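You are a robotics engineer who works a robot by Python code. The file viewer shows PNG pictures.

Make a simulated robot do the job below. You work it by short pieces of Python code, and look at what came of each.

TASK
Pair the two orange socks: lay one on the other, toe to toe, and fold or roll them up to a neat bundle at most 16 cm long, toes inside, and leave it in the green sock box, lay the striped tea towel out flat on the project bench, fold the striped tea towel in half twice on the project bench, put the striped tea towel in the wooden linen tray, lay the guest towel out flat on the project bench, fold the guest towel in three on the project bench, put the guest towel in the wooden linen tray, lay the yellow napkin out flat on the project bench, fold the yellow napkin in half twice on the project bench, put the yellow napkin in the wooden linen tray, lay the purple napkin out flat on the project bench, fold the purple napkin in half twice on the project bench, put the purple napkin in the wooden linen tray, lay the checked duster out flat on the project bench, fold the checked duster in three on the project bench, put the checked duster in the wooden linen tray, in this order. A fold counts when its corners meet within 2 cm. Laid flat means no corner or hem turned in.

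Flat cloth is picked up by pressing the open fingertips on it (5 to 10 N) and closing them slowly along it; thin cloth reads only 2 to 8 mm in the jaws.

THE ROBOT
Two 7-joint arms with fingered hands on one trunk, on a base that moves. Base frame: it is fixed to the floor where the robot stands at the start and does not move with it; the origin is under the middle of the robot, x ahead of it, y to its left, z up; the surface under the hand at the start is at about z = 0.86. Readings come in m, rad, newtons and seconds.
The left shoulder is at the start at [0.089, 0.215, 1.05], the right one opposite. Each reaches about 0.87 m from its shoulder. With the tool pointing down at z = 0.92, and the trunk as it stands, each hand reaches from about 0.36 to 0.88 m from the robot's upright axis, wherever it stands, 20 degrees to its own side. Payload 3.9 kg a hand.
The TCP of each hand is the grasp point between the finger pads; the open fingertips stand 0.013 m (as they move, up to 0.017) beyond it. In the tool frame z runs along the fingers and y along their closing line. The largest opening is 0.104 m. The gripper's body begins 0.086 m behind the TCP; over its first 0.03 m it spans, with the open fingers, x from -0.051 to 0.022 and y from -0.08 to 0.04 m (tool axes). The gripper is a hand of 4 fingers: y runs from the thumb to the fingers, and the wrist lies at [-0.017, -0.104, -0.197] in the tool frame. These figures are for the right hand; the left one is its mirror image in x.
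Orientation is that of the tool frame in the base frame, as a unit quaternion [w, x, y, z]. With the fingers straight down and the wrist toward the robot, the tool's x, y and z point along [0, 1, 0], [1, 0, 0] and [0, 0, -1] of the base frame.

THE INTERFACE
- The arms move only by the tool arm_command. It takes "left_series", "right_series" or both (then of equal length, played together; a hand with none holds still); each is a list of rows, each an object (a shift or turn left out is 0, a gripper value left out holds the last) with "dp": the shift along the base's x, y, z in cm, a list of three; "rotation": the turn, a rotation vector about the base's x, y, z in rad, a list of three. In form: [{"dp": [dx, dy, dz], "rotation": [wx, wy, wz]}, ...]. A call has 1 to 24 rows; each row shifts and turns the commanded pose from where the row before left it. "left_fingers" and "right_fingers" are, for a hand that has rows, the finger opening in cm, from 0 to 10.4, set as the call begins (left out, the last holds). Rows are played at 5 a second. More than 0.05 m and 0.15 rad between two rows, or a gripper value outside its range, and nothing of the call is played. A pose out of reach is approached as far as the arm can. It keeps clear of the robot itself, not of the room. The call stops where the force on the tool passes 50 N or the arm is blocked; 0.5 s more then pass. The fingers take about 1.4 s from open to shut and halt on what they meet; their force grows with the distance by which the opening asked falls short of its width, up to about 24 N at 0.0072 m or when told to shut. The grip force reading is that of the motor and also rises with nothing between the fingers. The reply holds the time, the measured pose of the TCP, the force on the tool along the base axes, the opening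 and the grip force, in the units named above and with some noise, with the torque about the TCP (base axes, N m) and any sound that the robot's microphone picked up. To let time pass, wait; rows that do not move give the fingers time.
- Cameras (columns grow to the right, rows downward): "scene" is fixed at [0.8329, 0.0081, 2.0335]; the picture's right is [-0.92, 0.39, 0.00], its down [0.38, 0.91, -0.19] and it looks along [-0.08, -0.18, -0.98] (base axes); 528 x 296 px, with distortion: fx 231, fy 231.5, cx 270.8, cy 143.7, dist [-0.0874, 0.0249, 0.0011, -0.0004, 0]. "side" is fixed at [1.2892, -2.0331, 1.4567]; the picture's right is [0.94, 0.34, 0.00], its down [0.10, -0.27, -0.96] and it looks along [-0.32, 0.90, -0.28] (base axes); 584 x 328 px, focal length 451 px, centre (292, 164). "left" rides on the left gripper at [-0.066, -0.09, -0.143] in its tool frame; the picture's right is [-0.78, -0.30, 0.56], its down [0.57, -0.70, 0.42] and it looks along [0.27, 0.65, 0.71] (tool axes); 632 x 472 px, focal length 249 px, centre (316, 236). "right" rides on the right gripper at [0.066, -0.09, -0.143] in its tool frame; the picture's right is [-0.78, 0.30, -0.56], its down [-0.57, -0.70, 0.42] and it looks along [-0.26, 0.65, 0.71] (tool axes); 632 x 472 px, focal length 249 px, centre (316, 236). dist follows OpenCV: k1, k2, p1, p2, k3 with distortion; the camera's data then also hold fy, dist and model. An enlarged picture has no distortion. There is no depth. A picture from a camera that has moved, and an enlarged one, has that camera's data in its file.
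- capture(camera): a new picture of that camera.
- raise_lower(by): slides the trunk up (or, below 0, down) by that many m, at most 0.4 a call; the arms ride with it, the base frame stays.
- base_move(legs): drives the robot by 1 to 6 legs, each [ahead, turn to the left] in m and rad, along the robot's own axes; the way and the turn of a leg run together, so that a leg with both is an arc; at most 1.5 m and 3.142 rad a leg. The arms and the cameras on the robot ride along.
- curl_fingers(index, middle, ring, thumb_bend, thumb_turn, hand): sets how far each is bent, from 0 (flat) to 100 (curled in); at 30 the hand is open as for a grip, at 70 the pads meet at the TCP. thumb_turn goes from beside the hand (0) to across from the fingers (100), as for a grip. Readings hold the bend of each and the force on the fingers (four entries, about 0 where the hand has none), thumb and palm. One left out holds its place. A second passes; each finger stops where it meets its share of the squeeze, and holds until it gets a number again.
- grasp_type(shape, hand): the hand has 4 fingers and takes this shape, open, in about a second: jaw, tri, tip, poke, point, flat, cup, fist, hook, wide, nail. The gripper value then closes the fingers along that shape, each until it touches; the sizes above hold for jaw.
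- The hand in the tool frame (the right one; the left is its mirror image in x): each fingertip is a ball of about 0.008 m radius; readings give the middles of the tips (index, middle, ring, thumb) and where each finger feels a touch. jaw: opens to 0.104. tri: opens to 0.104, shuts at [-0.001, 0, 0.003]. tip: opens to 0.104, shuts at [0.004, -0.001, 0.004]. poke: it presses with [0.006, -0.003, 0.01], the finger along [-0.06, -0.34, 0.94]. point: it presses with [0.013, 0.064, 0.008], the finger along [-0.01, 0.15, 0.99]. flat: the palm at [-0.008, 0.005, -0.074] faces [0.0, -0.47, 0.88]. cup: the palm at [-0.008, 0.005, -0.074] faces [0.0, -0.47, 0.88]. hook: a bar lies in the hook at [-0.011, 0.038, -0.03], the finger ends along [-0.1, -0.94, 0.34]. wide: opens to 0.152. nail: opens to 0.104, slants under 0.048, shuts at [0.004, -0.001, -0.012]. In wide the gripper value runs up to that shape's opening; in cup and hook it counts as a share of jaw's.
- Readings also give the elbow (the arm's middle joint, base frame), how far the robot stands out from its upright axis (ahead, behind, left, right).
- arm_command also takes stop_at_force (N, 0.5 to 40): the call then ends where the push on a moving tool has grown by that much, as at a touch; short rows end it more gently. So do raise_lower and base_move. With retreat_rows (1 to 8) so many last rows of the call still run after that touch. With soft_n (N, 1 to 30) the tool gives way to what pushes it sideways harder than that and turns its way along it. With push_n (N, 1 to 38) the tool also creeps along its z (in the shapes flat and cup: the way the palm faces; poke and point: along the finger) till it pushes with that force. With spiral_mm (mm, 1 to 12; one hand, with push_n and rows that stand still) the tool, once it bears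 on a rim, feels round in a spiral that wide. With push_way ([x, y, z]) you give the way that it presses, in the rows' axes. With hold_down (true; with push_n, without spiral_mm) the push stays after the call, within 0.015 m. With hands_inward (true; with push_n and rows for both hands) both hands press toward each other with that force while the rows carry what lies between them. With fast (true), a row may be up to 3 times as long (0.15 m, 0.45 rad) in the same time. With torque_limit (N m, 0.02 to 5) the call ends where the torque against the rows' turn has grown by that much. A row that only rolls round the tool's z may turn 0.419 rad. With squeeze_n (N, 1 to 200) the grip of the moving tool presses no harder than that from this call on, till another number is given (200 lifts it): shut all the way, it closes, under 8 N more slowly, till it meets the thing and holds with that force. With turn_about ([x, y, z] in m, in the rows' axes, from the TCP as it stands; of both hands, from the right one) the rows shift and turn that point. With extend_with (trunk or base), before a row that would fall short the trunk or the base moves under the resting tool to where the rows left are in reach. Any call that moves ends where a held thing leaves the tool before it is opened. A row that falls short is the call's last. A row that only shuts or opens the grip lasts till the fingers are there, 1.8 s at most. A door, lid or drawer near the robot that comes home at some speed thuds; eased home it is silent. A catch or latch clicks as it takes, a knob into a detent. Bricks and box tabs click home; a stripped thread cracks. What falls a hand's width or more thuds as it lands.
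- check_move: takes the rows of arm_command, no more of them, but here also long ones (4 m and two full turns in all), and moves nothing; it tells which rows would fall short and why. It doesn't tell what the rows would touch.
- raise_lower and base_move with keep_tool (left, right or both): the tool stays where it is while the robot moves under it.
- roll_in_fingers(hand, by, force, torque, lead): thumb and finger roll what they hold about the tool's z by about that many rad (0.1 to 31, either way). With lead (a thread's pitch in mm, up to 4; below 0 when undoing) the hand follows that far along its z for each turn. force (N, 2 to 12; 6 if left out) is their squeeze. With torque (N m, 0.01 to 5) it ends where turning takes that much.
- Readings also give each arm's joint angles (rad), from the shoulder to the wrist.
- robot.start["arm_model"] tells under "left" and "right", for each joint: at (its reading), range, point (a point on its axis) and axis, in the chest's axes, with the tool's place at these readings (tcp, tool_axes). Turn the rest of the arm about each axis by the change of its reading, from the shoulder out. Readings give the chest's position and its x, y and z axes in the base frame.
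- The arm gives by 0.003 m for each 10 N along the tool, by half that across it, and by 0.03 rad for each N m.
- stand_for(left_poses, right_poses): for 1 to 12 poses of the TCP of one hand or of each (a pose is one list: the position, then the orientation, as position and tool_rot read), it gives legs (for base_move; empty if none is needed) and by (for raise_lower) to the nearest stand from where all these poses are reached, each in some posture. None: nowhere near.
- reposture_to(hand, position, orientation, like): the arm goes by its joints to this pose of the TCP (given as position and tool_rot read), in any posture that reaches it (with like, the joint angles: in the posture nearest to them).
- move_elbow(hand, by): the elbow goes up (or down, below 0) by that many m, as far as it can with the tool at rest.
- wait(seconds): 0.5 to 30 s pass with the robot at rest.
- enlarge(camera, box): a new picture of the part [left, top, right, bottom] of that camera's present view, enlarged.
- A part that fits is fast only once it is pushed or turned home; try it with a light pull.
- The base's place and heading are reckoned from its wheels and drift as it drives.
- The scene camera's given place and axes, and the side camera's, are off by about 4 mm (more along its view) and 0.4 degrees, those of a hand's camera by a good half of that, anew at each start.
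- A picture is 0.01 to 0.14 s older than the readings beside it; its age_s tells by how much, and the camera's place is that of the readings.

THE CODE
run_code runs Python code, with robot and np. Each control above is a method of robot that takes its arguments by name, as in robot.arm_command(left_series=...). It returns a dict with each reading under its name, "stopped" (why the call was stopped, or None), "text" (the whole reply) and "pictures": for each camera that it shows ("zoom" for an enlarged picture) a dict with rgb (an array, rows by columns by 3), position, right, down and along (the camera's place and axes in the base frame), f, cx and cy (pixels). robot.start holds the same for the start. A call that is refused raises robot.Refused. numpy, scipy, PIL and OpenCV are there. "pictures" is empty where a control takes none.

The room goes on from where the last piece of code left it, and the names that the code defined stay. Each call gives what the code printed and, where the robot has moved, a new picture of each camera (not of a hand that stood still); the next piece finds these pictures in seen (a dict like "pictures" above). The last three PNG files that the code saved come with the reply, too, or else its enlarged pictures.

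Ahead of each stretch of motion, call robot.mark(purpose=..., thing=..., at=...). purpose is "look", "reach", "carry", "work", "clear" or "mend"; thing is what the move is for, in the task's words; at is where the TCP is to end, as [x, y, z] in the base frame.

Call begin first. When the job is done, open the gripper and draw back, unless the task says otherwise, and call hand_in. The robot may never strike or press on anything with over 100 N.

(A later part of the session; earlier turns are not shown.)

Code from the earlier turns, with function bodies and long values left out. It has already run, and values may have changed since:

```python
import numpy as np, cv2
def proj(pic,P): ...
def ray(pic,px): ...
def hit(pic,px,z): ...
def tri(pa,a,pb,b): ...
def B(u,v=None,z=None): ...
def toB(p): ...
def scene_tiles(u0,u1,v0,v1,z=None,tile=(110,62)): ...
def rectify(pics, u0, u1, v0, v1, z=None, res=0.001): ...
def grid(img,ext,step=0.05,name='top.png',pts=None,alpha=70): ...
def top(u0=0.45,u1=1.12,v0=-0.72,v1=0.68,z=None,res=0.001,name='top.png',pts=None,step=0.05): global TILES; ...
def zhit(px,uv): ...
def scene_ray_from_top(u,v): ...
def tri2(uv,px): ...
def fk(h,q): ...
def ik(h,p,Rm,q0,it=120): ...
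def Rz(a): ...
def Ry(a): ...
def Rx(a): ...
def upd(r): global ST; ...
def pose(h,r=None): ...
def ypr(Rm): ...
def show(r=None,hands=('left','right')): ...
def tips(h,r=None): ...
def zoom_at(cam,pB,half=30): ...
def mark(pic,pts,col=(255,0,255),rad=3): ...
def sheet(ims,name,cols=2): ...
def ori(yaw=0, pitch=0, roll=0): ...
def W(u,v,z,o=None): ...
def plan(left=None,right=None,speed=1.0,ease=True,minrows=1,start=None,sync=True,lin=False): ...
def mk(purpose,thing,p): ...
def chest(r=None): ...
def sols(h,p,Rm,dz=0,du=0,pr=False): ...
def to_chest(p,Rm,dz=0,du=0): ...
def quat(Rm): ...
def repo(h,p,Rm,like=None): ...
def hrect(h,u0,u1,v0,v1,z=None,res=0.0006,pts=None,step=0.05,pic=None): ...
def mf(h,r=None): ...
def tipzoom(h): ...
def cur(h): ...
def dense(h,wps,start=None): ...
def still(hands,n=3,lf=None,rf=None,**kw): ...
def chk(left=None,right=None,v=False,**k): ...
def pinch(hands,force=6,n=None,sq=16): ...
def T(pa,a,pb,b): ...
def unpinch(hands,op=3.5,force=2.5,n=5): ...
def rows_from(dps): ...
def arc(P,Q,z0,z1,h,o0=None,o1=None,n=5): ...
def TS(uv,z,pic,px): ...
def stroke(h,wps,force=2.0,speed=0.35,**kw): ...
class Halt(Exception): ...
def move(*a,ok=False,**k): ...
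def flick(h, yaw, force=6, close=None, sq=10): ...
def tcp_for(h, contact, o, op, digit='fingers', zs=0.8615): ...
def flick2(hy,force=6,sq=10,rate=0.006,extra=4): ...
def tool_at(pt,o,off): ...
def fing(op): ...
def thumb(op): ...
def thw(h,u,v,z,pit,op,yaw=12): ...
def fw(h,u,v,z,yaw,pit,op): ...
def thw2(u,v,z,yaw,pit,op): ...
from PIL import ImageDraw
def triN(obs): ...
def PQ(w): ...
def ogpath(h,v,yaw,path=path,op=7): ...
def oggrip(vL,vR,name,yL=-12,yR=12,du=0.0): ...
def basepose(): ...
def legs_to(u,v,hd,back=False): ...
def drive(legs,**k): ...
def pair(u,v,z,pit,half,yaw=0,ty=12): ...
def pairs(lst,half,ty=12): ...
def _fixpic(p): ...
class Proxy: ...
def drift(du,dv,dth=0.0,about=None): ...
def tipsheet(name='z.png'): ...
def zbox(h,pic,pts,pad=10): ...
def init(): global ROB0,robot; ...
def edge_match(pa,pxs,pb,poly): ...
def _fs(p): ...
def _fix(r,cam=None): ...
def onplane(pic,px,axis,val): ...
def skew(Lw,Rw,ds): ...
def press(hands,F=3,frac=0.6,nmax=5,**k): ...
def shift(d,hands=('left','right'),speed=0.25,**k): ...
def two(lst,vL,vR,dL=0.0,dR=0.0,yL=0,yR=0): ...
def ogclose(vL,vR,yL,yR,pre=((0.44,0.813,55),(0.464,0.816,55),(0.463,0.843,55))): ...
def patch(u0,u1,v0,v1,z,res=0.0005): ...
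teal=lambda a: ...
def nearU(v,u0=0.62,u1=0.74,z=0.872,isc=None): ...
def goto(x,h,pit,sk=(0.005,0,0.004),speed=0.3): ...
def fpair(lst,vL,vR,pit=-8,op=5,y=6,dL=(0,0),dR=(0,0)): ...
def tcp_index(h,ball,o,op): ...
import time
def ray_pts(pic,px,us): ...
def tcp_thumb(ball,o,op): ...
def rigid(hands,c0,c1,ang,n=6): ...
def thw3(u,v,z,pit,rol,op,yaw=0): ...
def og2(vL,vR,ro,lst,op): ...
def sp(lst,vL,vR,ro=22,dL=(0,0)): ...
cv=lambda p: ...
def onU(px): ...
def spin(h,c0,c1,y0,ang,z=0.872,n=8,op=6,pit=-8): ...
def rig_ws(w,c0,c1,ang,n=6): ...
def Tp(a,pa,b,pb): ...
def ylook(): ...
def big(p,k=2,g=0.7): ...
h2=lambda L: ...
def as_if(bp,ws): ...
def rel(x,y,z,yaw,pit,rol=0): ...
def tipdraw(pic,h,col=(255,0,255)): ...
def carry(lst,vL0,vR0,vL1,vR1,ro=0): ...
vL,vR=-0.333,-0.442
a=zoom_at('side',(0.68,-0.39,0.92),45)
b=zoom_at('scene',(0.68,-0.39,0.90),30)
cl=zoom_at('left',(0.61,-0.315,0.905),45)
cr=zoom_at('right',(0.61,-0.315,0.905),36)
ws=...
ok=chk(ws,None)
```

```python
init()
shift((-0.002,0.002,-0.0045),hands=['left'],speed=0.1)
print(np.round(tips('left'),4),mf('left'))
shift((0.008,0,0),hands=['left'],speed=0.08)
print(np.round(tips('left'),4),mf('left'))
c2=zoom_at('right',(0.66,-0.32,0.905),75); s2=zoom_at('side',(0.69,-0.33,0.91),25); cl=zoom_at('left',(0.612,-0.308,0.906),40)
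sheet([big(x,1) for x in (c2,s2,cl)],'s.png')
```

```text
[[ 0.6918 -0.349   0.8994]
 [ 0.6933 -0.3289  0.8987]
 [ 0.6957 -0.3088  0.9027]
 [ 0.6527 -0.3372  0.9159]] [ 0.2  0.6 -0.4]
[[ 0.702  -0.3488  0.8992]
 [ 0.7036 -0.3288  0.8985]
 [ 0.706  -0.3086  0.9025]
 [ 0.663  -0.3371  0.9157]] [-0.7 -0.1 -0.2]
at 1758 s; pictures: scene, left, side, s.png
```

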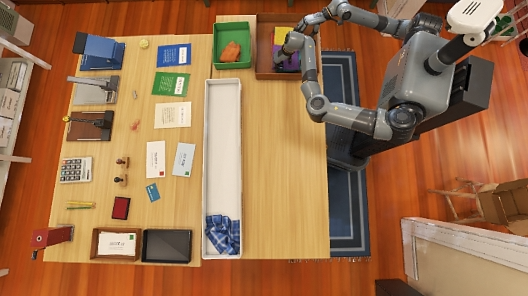

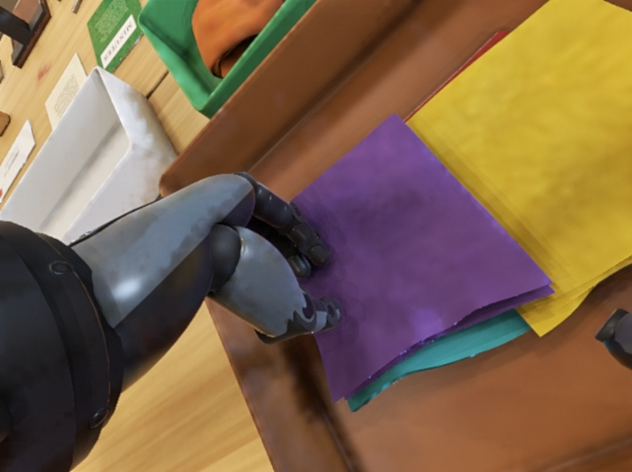

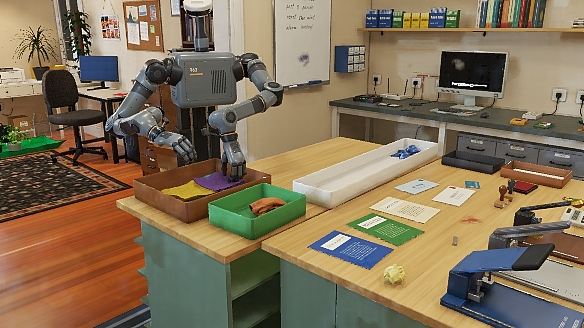

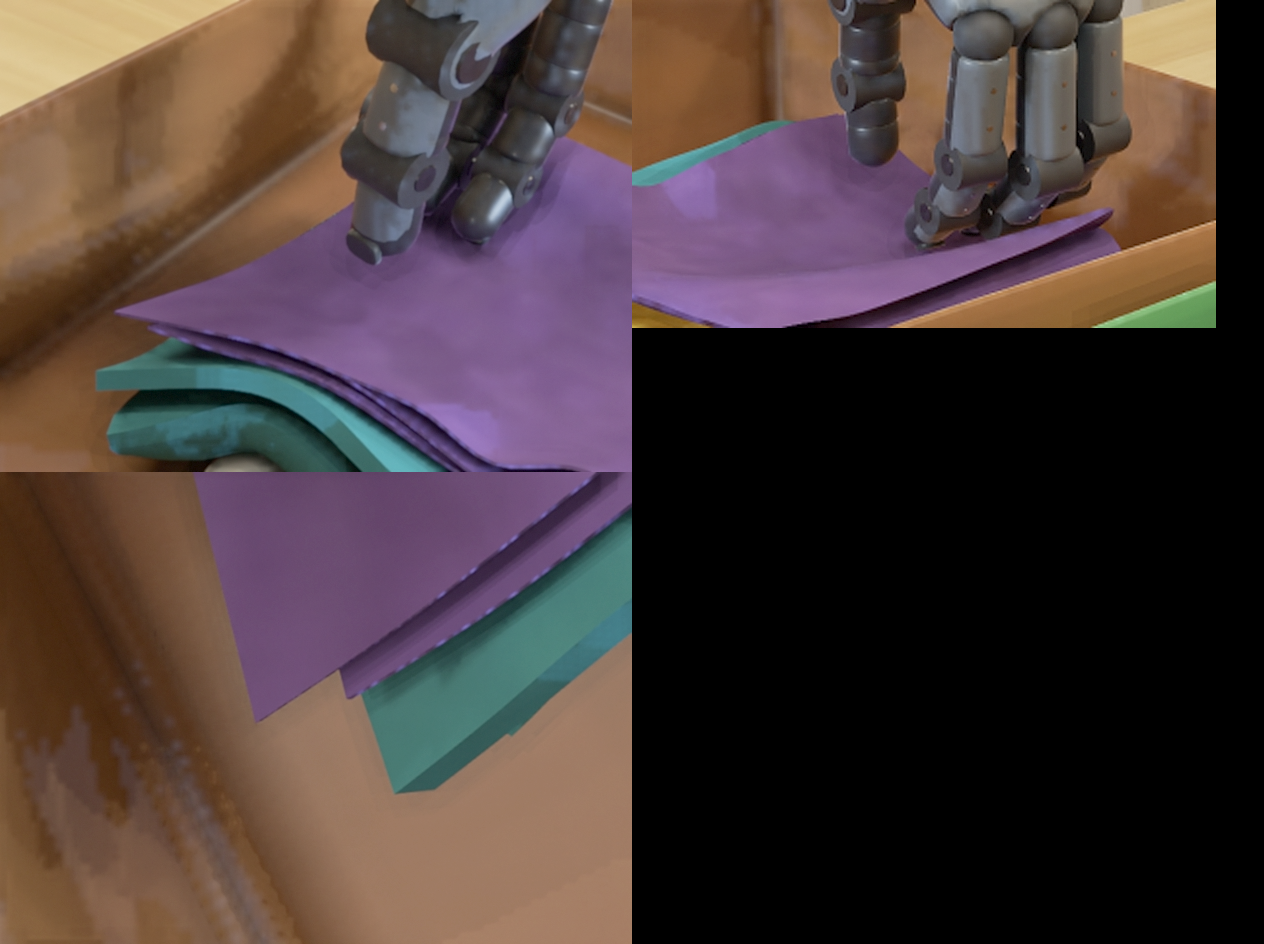

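```python
init()
print('ply1',T(cl,(258,249),c2,(115,313)),'lower',T(cl,(349,226),c2,(150,328)))
mk('clear','purple napkin',(0.64,-0.33,0.99))
p,R=pose('left')
move([W(p[0]-0.002,p[1],p[2]+0.022,R),W(0.645,-0.335,0.985,ori(-8,0,-5))],None,speed=0.35)
time.sleep(1.5)
cl=zoom_at('left',(0.614,-0.308,0.906),36); cr=zoom_at('right',(0.614,-0.308,0.906),30); s2=zoom_at('side',(0.69,-0.35,0.91),34)
sheet([big(x,1) for x in (cl,cr,s2)],'s.png')
```

```text
ply1 (array([ 0.613, -0.3  ,  0.903]), np.float64(0.0025)) lower (array([ 0.612, -0.309,  0.905]), np.float64(0.002))
at 1760 s; pictures: scene, left, side, s.png
```

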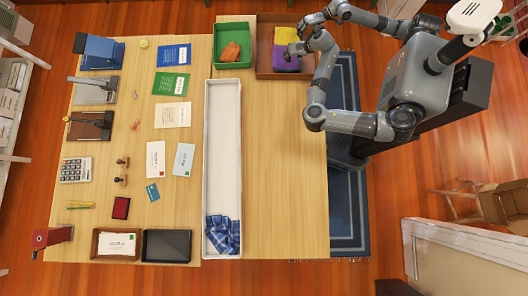

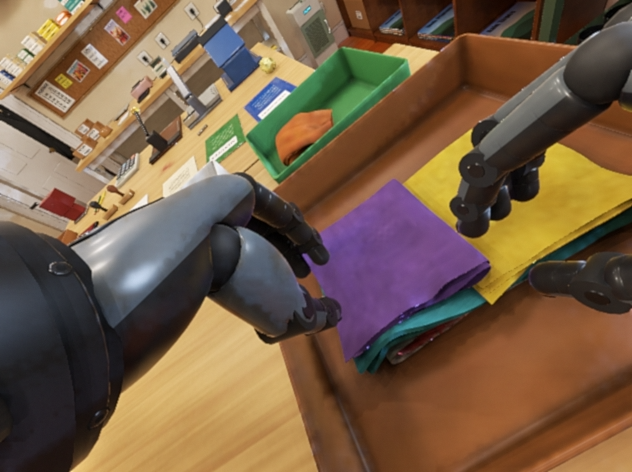

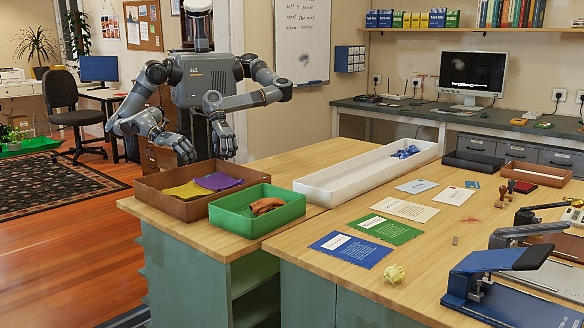

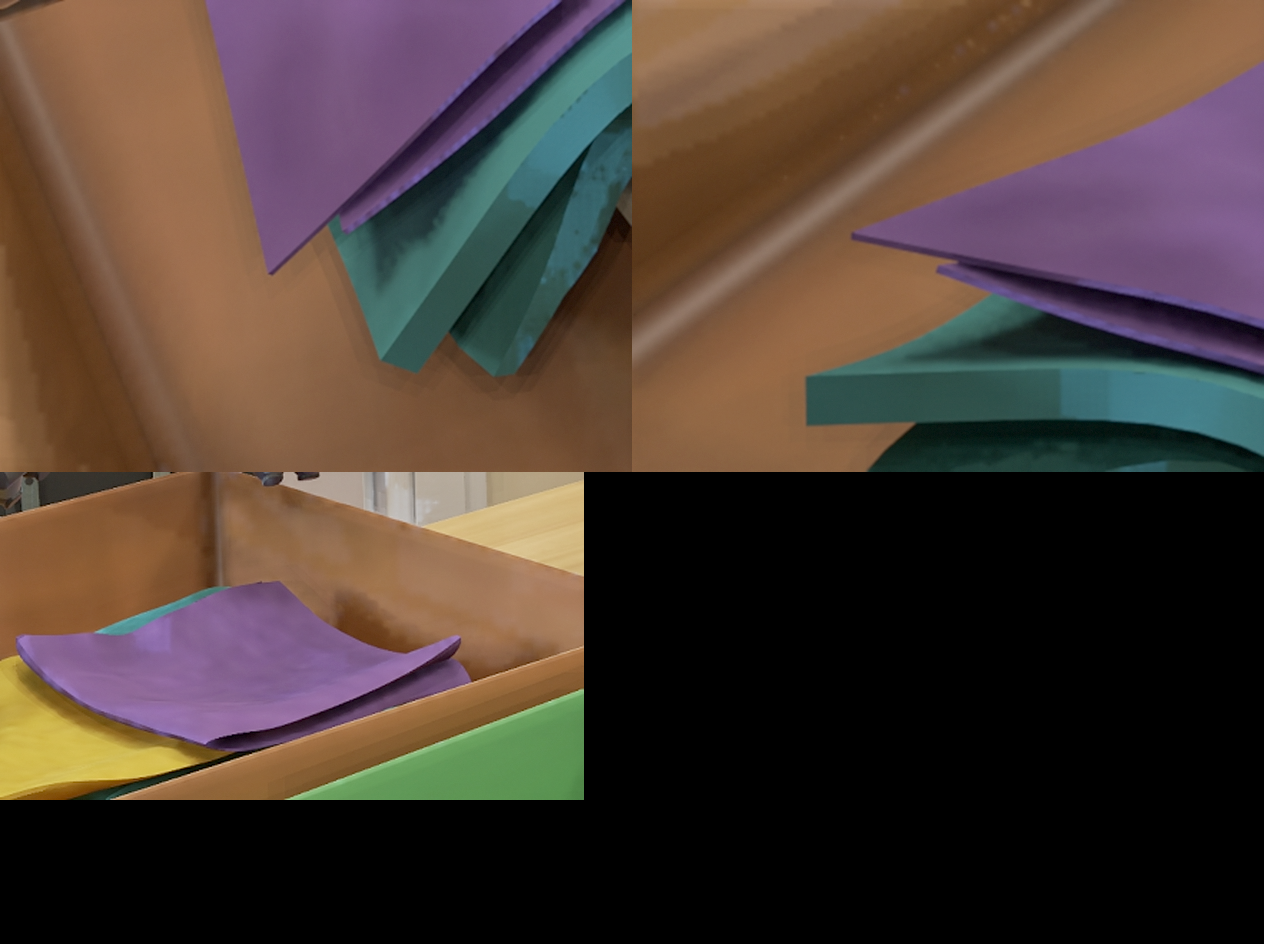

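```python
init()
S1=zoom_at('scene',(0.995,0.545,0.89),36); S2=zoom_at('side',(0.99,0.53,0.89),22)
big(S1,2,0.8).save('z.png'); big(S2,2,0.8).save('z2.png')
top(0.86,1.12,0.40,0.68,z=0.875,res=0.0003,name='top.png')
```

```text
at 1760 s; pictures: z.png, z2.png, top.png
```

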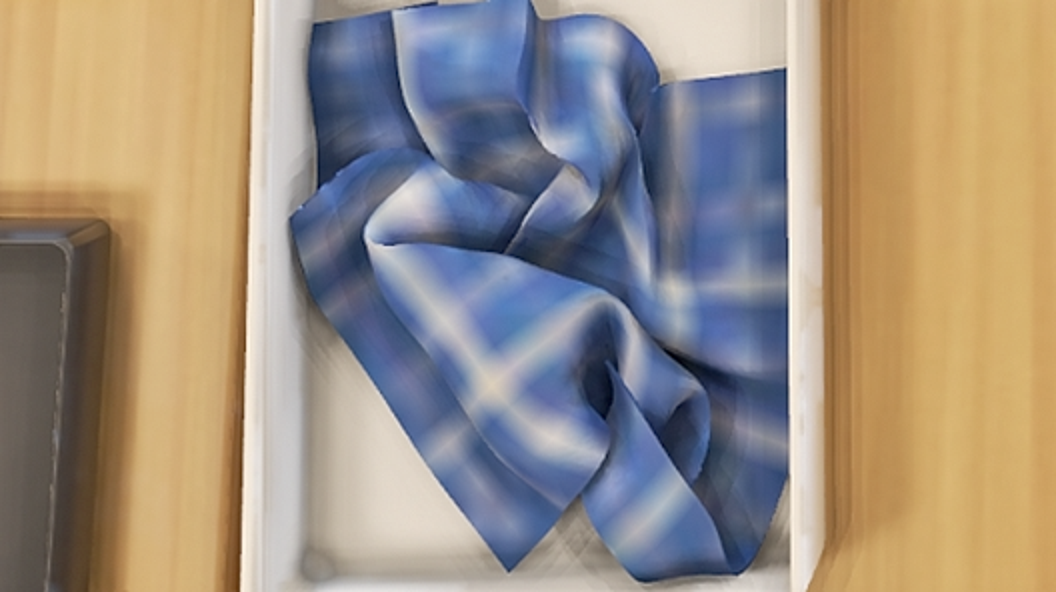

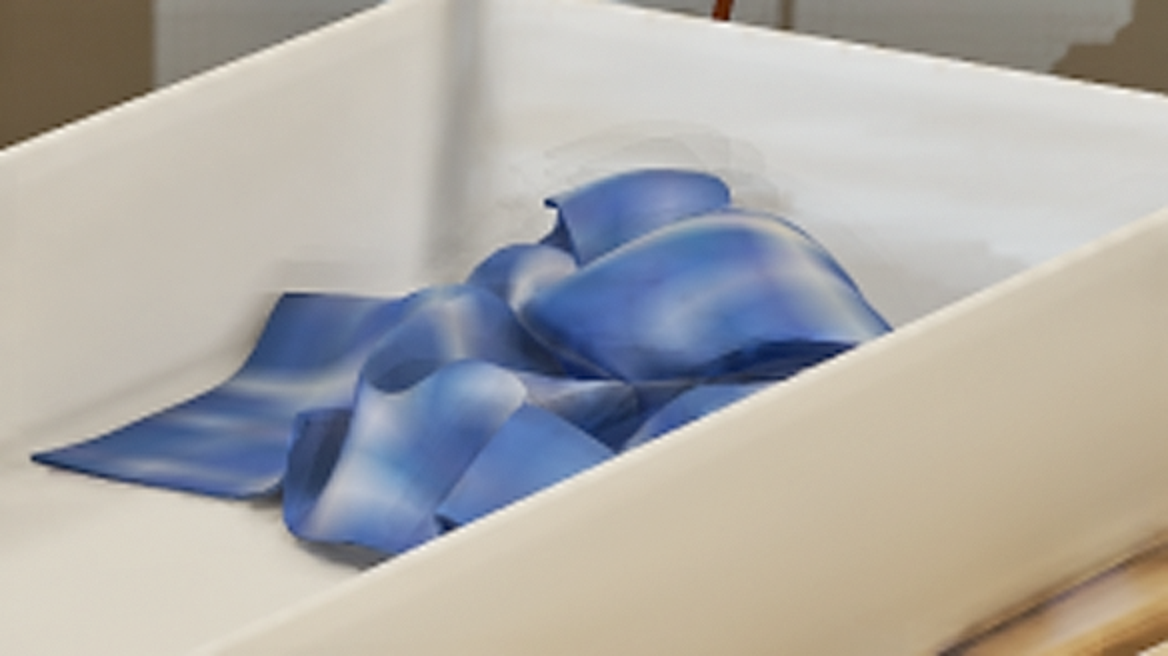

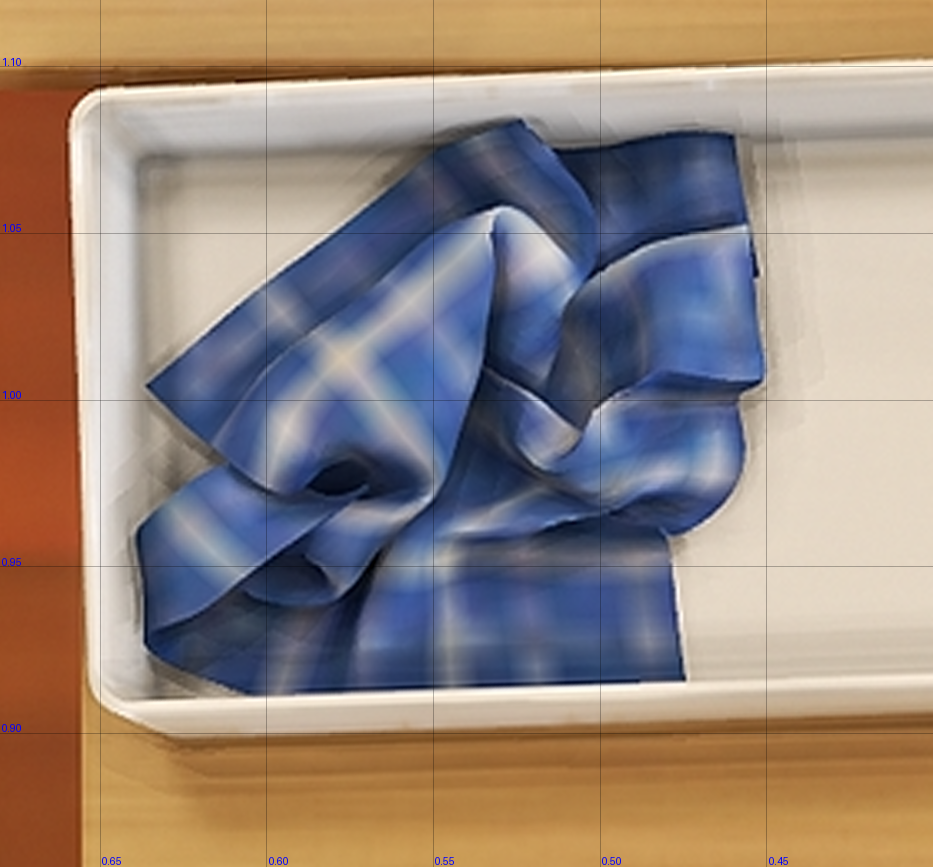

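```python
init()
print('H1',edge_match(S2,h2([(547,202),(558,210),(570,235),(580,262)]),S1,h2([(740,573),(725,560),(712,520),(680,470),(650,430),(625,385),(608,362)])))
print('top edge',edge_match(S2,h2([(560,197),(620,176),(680,170),(720,180),(730,200)]),S1,h2([(740,573),(690,578),(640,582),(610,550),(582,495),(600,462),(610,430)])))
print('dome',edge_match(S2,h2([(520,312),(600,255),(700,213),(770,218),(830,265),(885,325)]),S1,h2([(615,300),(560,275),(500,255),(430,245),(368,240)])))
print('fold',T(S2,(440/2,517/2),S1,(525/2,3/2)),T(S2,(525/2,404/2),S1,(535/2,115/2)))
print('NR',onplane(S2,(16,229),2,0.866))
```

```text
H1 [[0.934 0.615 0.893]
 [0.927 0.632 0.887]
 [0.93  0.63  0.883]
 [0.952 0.593 0.889]]
top edge [[0.926 0.632 0.89 ]
 [0.939 0.632 0.896]
 [0.97  0.595 0.91 ]
 [0.962 0.627 0.9  ]
 [0.965 0.625 0.897]]
dome [[0.967 0.546 0.892]
 [0.986 0.535 0.908]
 [1.009 0.526 0.921]
 [1.024 0.524 0.924]
 [1.036 0.524 0.917]
 [1.047 0.525 0.908]]
fold (array([1.004, 0.451, 0.881]), np.float64(0.003)) (array([0.998, 0.487, 0.892]), np.float64(0.0001))
NR [0.905 0.481 0.866]
at 1760 s; pictures: none, as the robot has not moved
```

```python
init()
Lw=[rel(0.54,0.04,1.07,-14,16,2)]; Rw=[rel(0.50,-0.25,1.08,-8,18,35)]
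ok=chk(Lw,Rw); print(ok)
og=ori(-58,15,12)
g=[W(0.93,0.50,1.04,ori(-45,16,10)),W(1.01,0.535,0.96,og),W(1.012,0.535,0.905,og)]
print(chk(as_if((0.176,0.42,-16),g),None))
if ok:
    mk('clear','purple napkin',Lw[0][0])
    move(Lw,Rw,lf=5,rf=3.6,speed=0.6)
    mk('reach','checked duster',(1.012,0.535,0.905))
    drive(legs_to(0.172,0.42,-16,back=True))
    show(); tipsheet('s.png')
    top(0.48,0.88,-0.66,-0.22,z=0.90,res=0.0006,name='top.png')
```

```text
True
True
base [  0.164   0.415 -16.097] None
t 1771.3 stopped None
 left  p [0.6934 0.3061 1.071 ] ypr [-29.2 -16.    1.8] F [-0.6  0.1 -0.2] open 0.0493 gf 0.1 ff [0.0, 0.1, 0.1, 0.0, 0.1, 0.0] elb [0.56 0.74 1.26]
 right p [0.5762 0.0394 1.0798] ypr [-23.9 -17.7  34.9] F [0.4 0.3 0.3] open 0.0352 gf 0.1 ff [0.0, 0.1, 0.1, 0.0, 0.0, 0.1] elb [0.09 0.04 1.02]
at 1771 s; pictures: scene, right, left, side, s.png, top.png
```

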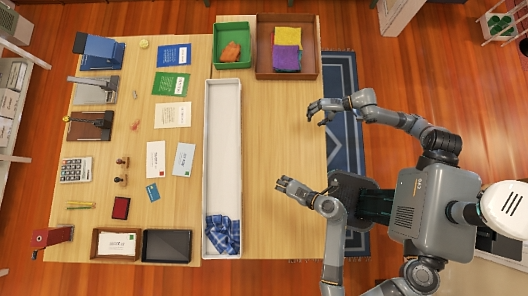

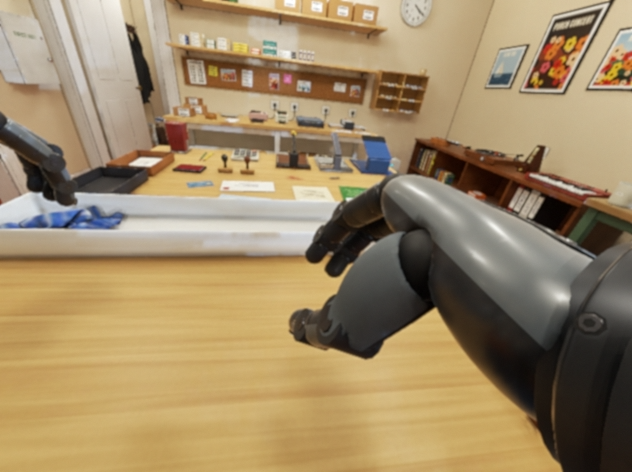

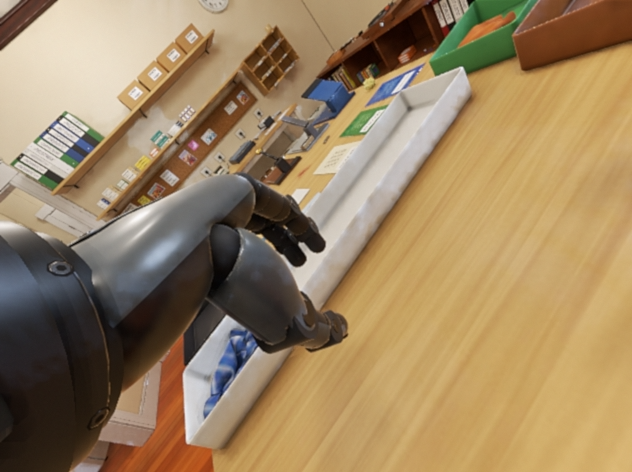

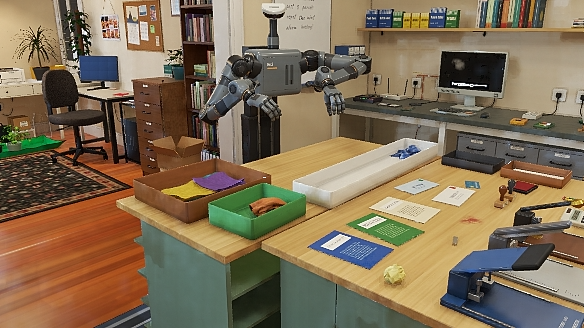

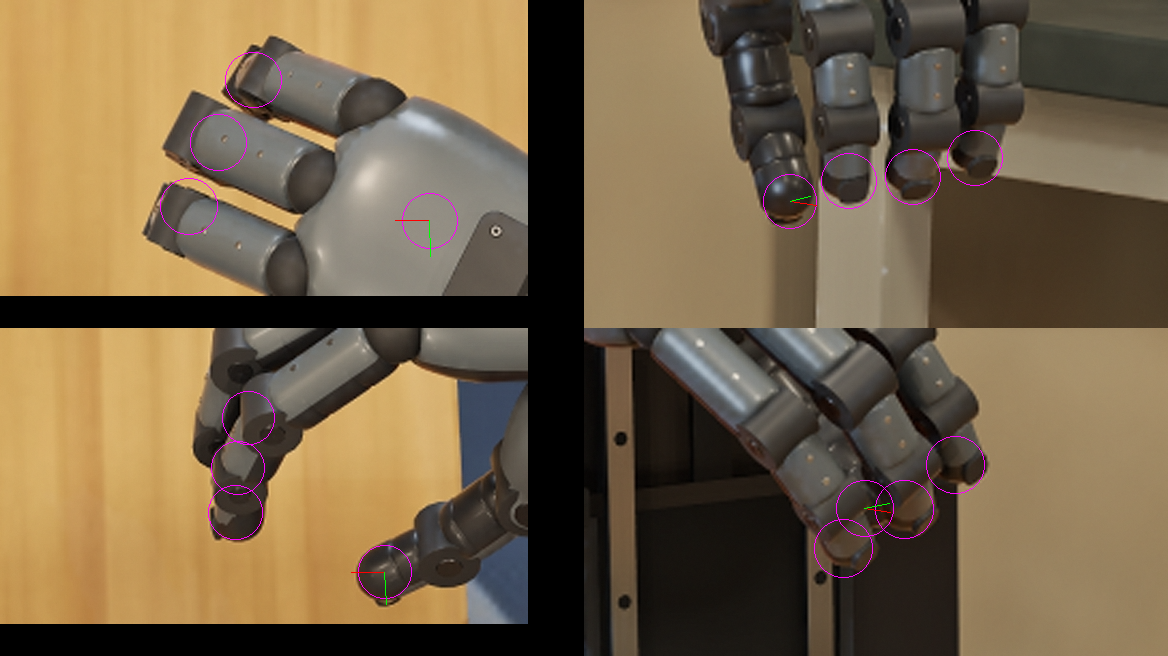

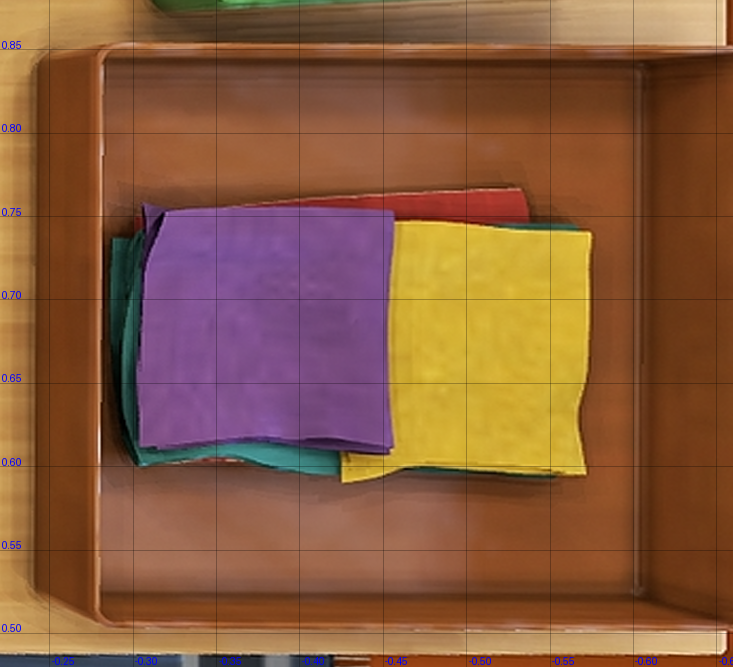

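```python
init()
g=[W(0.90,0.49,1.045,ori(-45,16,10)),W(1.005,0.535,0.975,og)]
ok=chk(g+[W(1.012,0.535,0.905,og)],None); print(ok)
if ok:
    move(g,None,speed=0.6)
    show(hands=['left'])
    c=zoom_at('left',(0.985,0.56,0.89),150); big(c,2,0.8).save('s.png')
```

```text
True
OFF left [0.     0.0001 0.0052] 
t 1775.6 stopped None
 left  p [1.005  0.5351 0.9802] ypr [-58.  -15.   11.7] F [-0.5  0.4  0.1] open 0.0493 gf 0.1 ff [0.0, 0.1, 0.1, 0.0, 0.1, 0.1] elb [0.57 0.72 1.23]
at 1776 s; pictures: scene, right, left, side, s.png
```

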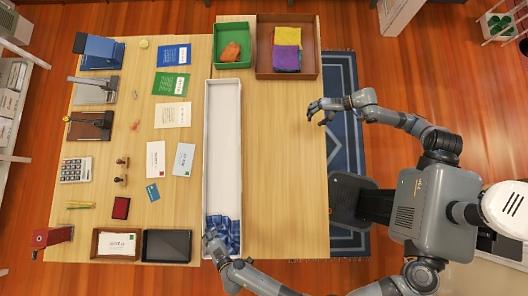

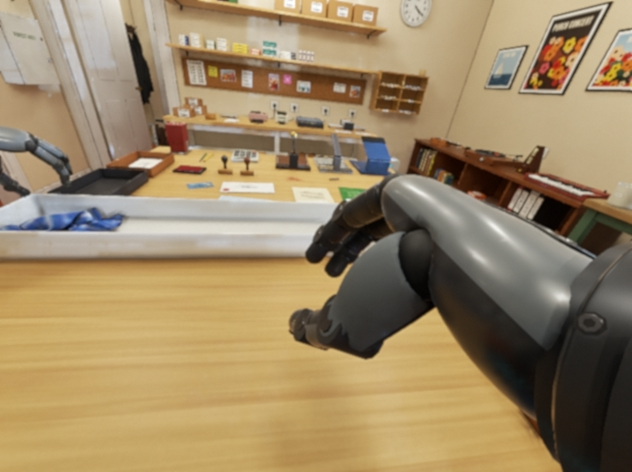

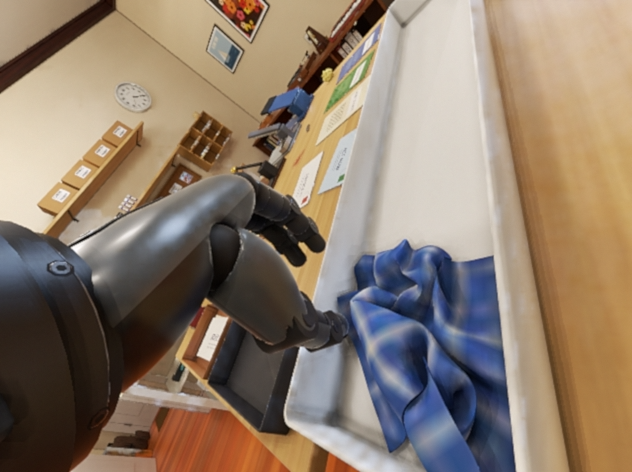

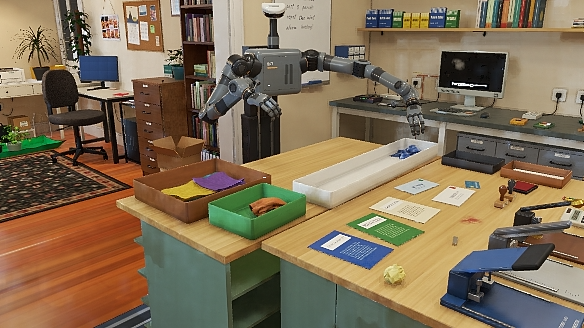

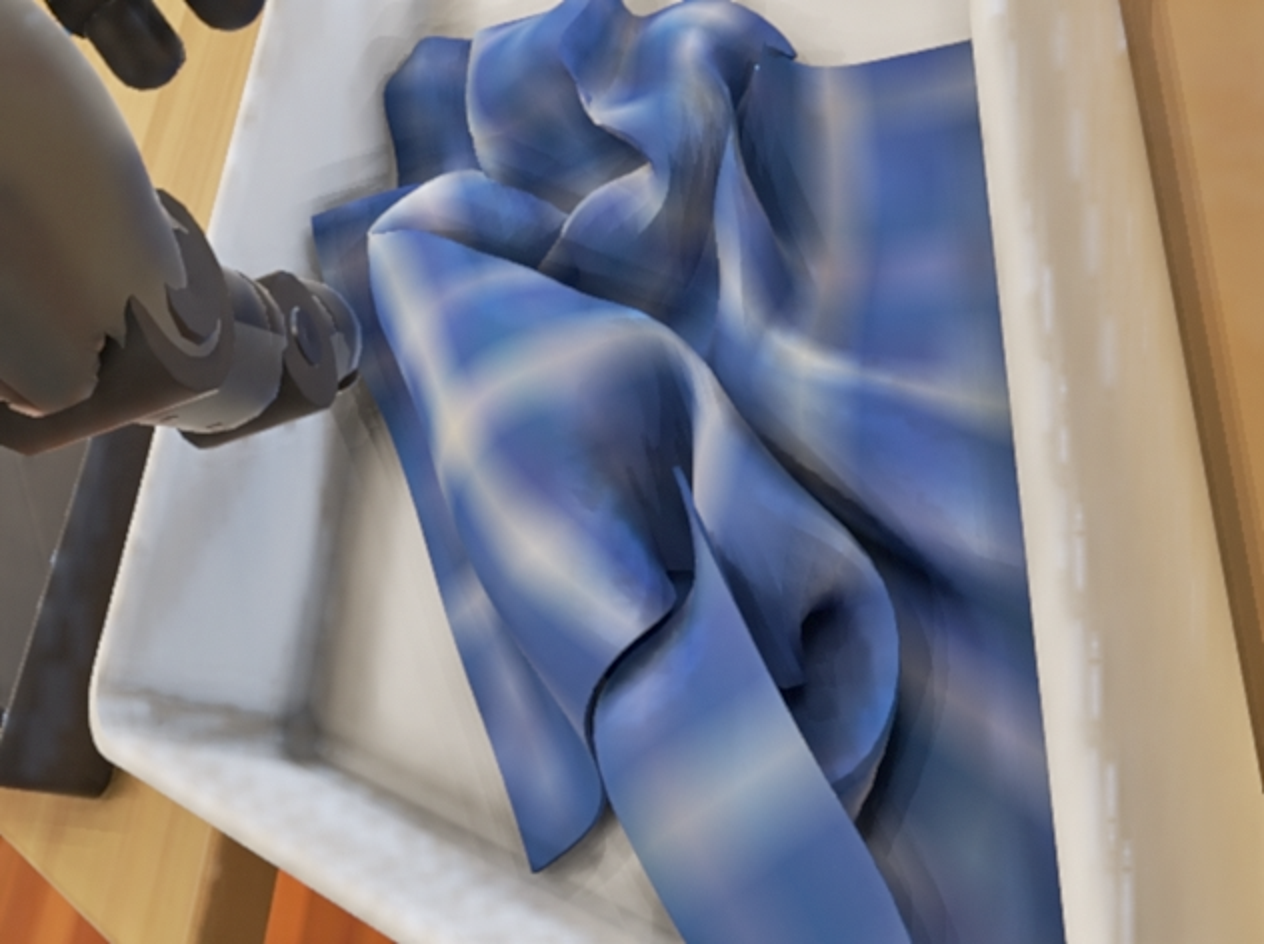

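```python
init()
H1s=h2([(608,362),(625,385),(650,430),(680,470),(712,520),(725,560),(740,573)])
print('tip',T(c,(338,234),S1,(304,181)))
print('H1',edge_match(c,h2([(676,467),(695,510),(730,590),(770,675),(820,765),(860,835),(905,935)]),S1,H1s))
print('H2',edge_match(c,h2([(676,467),(690,520),(693,575),(675,612),(620,655),(595,720),(605,790)]),S1,h2([(608,362),(613,385),(612,410),(608,440),(600,465),(582,495),(590,520),(610,550),(640,582)])))
print('FL',T(c,(267,436),S1,(255,286)),'FR?',T(c,(213,19),S1,(313/2,22/2)))
print('dome',T(c,(368/2,234/2),S1,(365/2,238/2)),T(c,(455/2,425/2),S1,(492/2,385/2)),T(c,(665/2,330/2),S1,(612/2,297/2)))
z1=zoom_at('left',(0.97,0.58,0.895),45); big(z1,2,0.7).save('s.png')
```

```text
tip (array([0.967, 0.562, 0.908]), np.float64(0.0028))
H1 [[0.967 0.562 0.908]
 [0.97  0.565 0.896]
 [0.961 0.576 0.9  ]
 [0.955 0.585 0.898]
 [0.947 0.594 0.9  ]
 [0.942 0.6   0.9  ]
 [0.935 0.608 0.906]]
H2 [[0.967 0.562 0.908]
 [0.969 0.567 0.897]
 [0.967 0.575 0.899]
 [0.967 0.581 0.904]
 [0.966 0.589 0.919]
 [0.97  0.598 0.917]
 [0.973 0.606 0.909]]
FL (array([1.   , 0.628, 0.889]), np.float64(0.0085)) FR? (array([1.072, 0.454, 0.883]), np.float64(0.0134))
dome (array([1.048, 0.522, 0.91 ]), np.float64(0.0053)) (array([1.   , 0.564, 0.924]), np.float64(0.006)) (array([0.965, 0.541, 0.915]), np.float64(0.0013))
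at 1776 s; pictures: s.png
```

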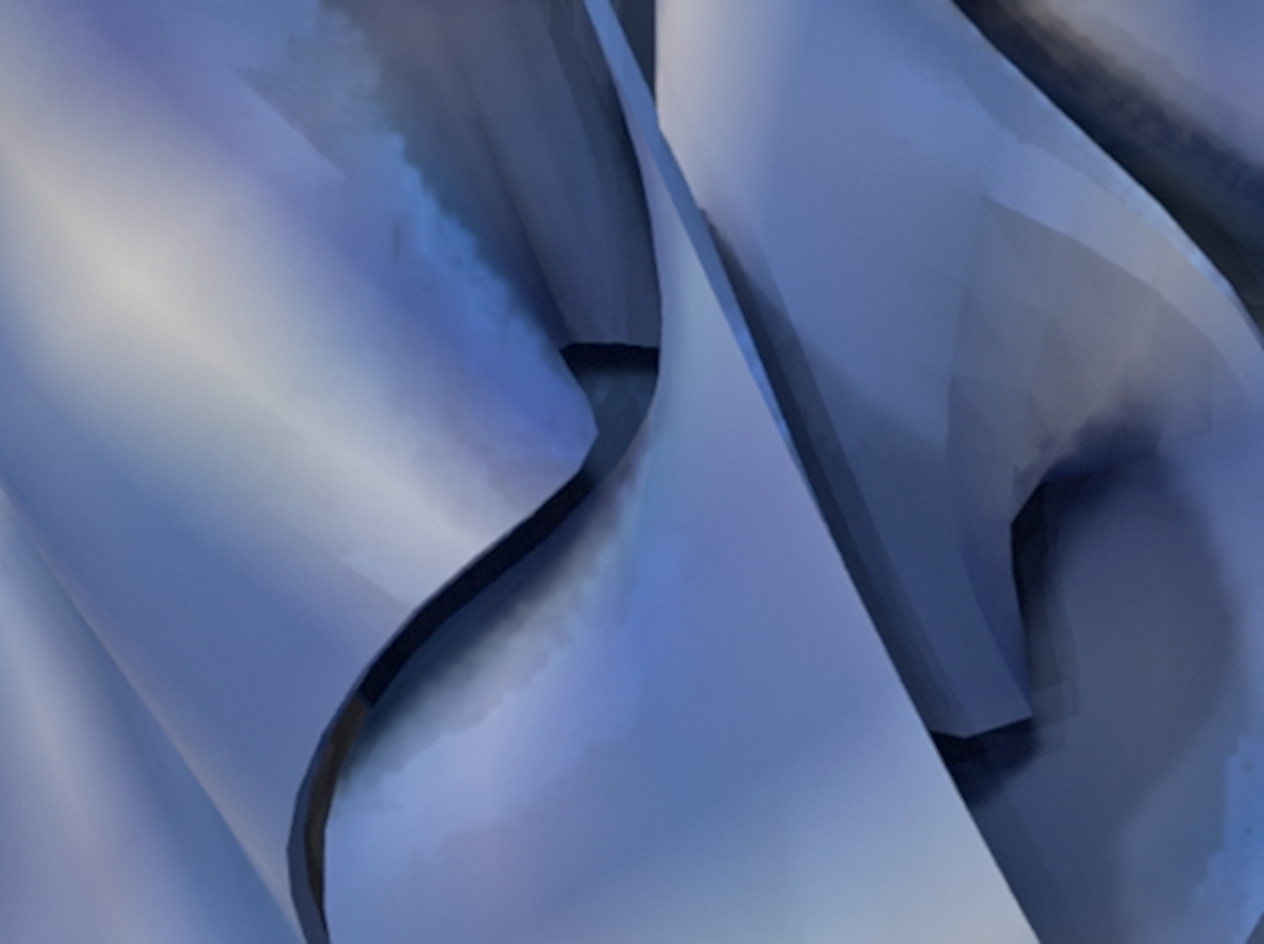

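```python
init()
og=ori(28,10,18)
g=[W(0.985,0.555,0.985,ori(-15,12,15)),W(0.962,0.571,0.965,ori(22,10,18)),W(0.961,0.572,0.935,og)]
ok=chk(g+[W(0.961,0.572,0.89,og)],None); print(ok)
if ok:
    mk('reach','checked duster',(0.961,0.572,0.89))
    move(g,None,lf=1.8,speed=0.5)
    show(hands=['left']); print(np.round(tips('left'),4))
    c=zoom_at('left',(0.962,0.572,0.905),75); a=zoom_at('side',(0.96,0.58,0.915),18); b=zoom_at('scene',(0.96,0.58,0.90),18)
    im=big(c,1); d=ImageDraw.Draw(im)
    for q in [(0.967,0.562,0.908),(0.961,0.576,0.9),(0.955,0.585,0.898),(0.947,0.594,0.9)]:
        x,y=proj(c,B(*q))[0]; d.ellipse([x-3,y-3,x+3,y+3],outline=(255,0,0))
    sheet([im,tipdraw(a,'left'),tipdraw(b,'left')],'s.png')
```

```text
True
t 1780.8 stopped None
 left  p [0.9607 0.5738 0.9341] ypr [ 27.9 -10.   18.3] F [-0.1 -0.3 -0.4] open 0.0177 gf 0.0 ff [0.0, 0.1, 0.0, 0.0, 0.1, 0.1] elb [0.58 0.66 1.2 ]
[[0.9795 0.5768 0.9304]
 [0.9698 0.5925 0.9372]
 [0.9604 0.6074 0.9464]
 [0.9452 0.5666 0.9283]]
at 1781 s; pictures: scene, left, side, s.png
```

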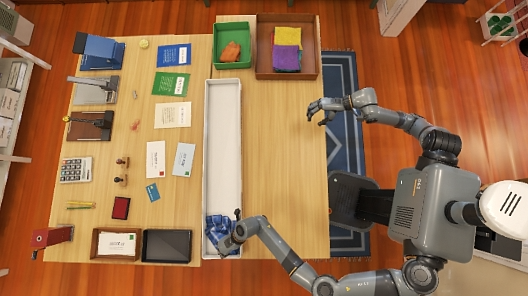

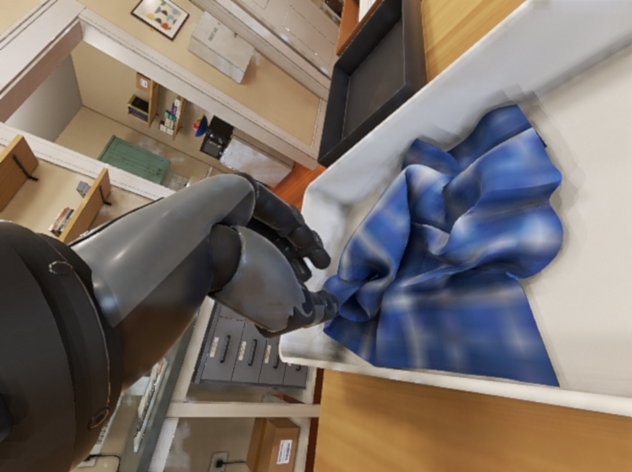

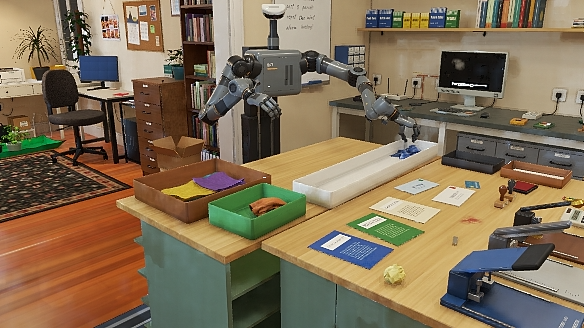

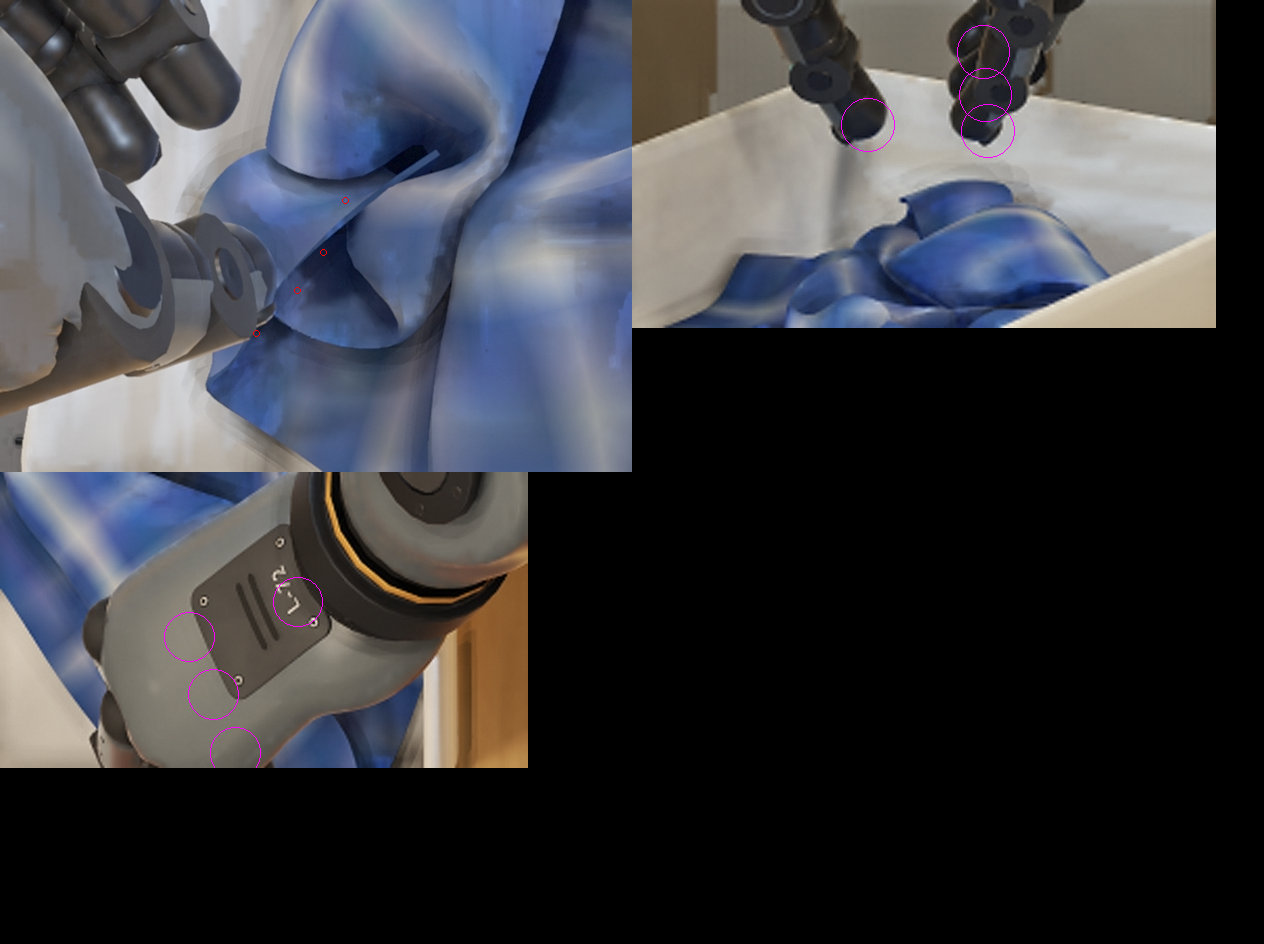

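```python
init()
print('tip',T(c,(437,152),S1,(304,181)),T(c,(437,152),z1,(290,-12)))
pts=[(437,152),(405,175),(372,198),(340,225),(305,258),(275,290)]
print(edge_match(c,pts,S1,H1s))
print(edge_match(c,pts,z1,h2([(575,-25),(600,5),(660,140),(720,280),(790,440),(880,620),(960,780),(1040,940)])))
z2=zoom_at('left',(0.968,0.57,0.89),40); big(z2,2,0.65).save('s.png')
```

```text
tip (array([0.978, 0.566, 0.882]), np.float64(0.0117)) (array([0.979, 0.557, 0.89 ]), np.float64(0.0023))
[[0.978 0.566 0.882]
 [0.974 0.566 0.891]
 [0.97  0.564 0.899]
 [0.965 0.569 0.903]
 [0.959 0.576 0.904]
 [0.954 0.584 0.904]]
[[0.979 0.557 0.89 ]
 [0.973 0.558 0.898]
 [0.968 0.56  0.904]
 [0.964 0.566 0.906]
 [0.958 0.574 0.906]
 [0.953 0.582 0.906]]
at 1781 s; pictures: s.png
```

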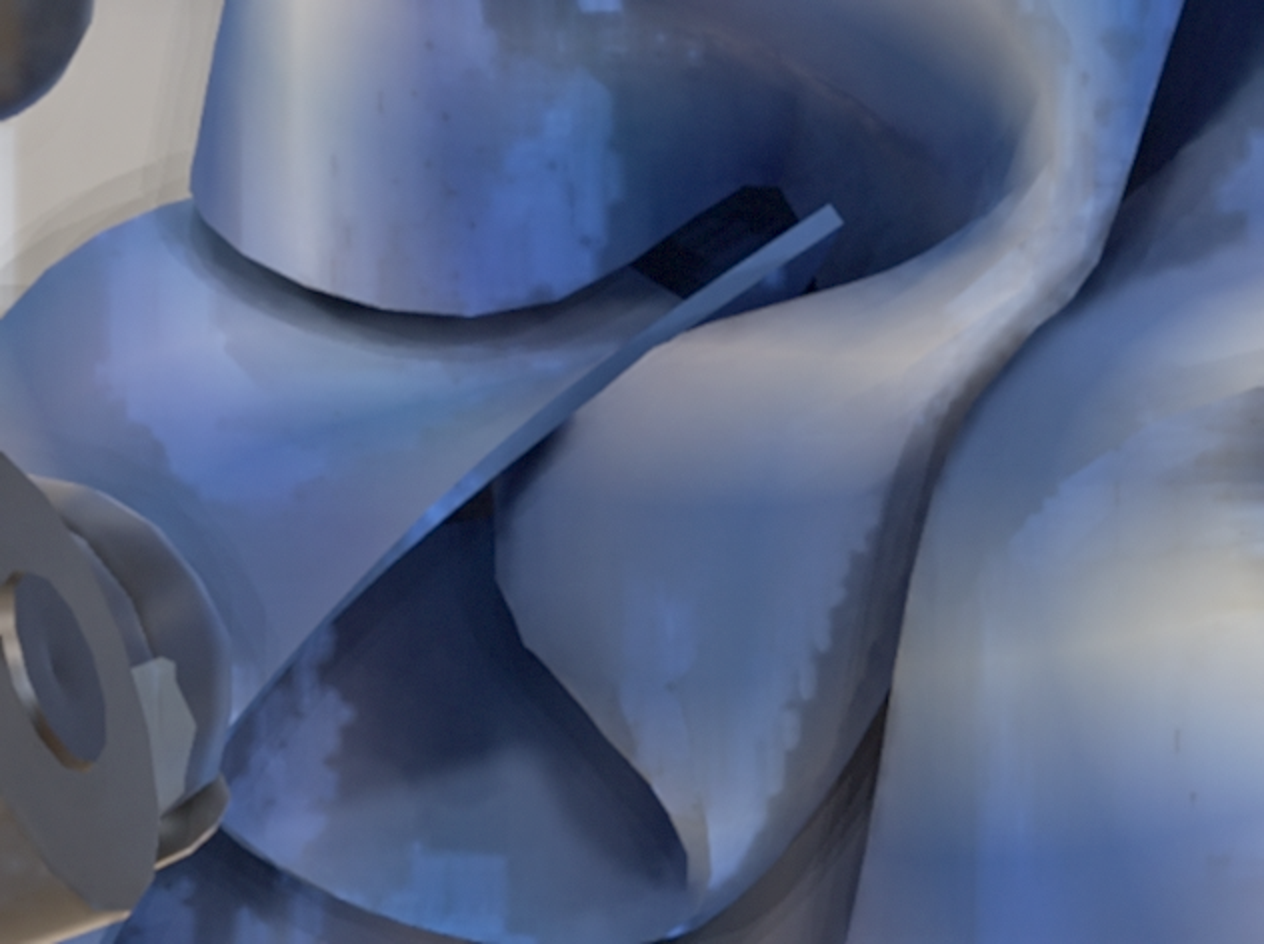

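```python
init()
move([W(0.9575,0.578,0.912,og),W(0.958,0.579,0.897,og),W(0.961,0.580,0.893,og)],None,lf=1.4,speed=0.2)
show(hands=['left']); print(np.round(tips('left'),4))
c=zoom_at('left',(0.962,0.578,0.895),55); a=zoom_at('side',(0.96,0.58,0.905),18)
sheet([big(c,1),tipdraw(a,'left')],'s.png')
```

```text
t 1782.1 stopped None
 left  p [0.9612 0.5788 0.8936] ypr [ 27.8 -10.   18.2] F [ 0.3  1.1 -0.5] open 0.0146 gf 0.1 ff [0.0, 0.0, 0.0, 0.0, 0.1, 0.0] elb [0.58 0.65 1.18]
[[0.9784 0.5801 0.8904]
 [0.9683 0.5958 0.8961]
 [0.9589 0.611  0.9058]
 [0.9483 0.5732 0.8879]]
at 1782 s; pictures: scene, left, side, s.png
```

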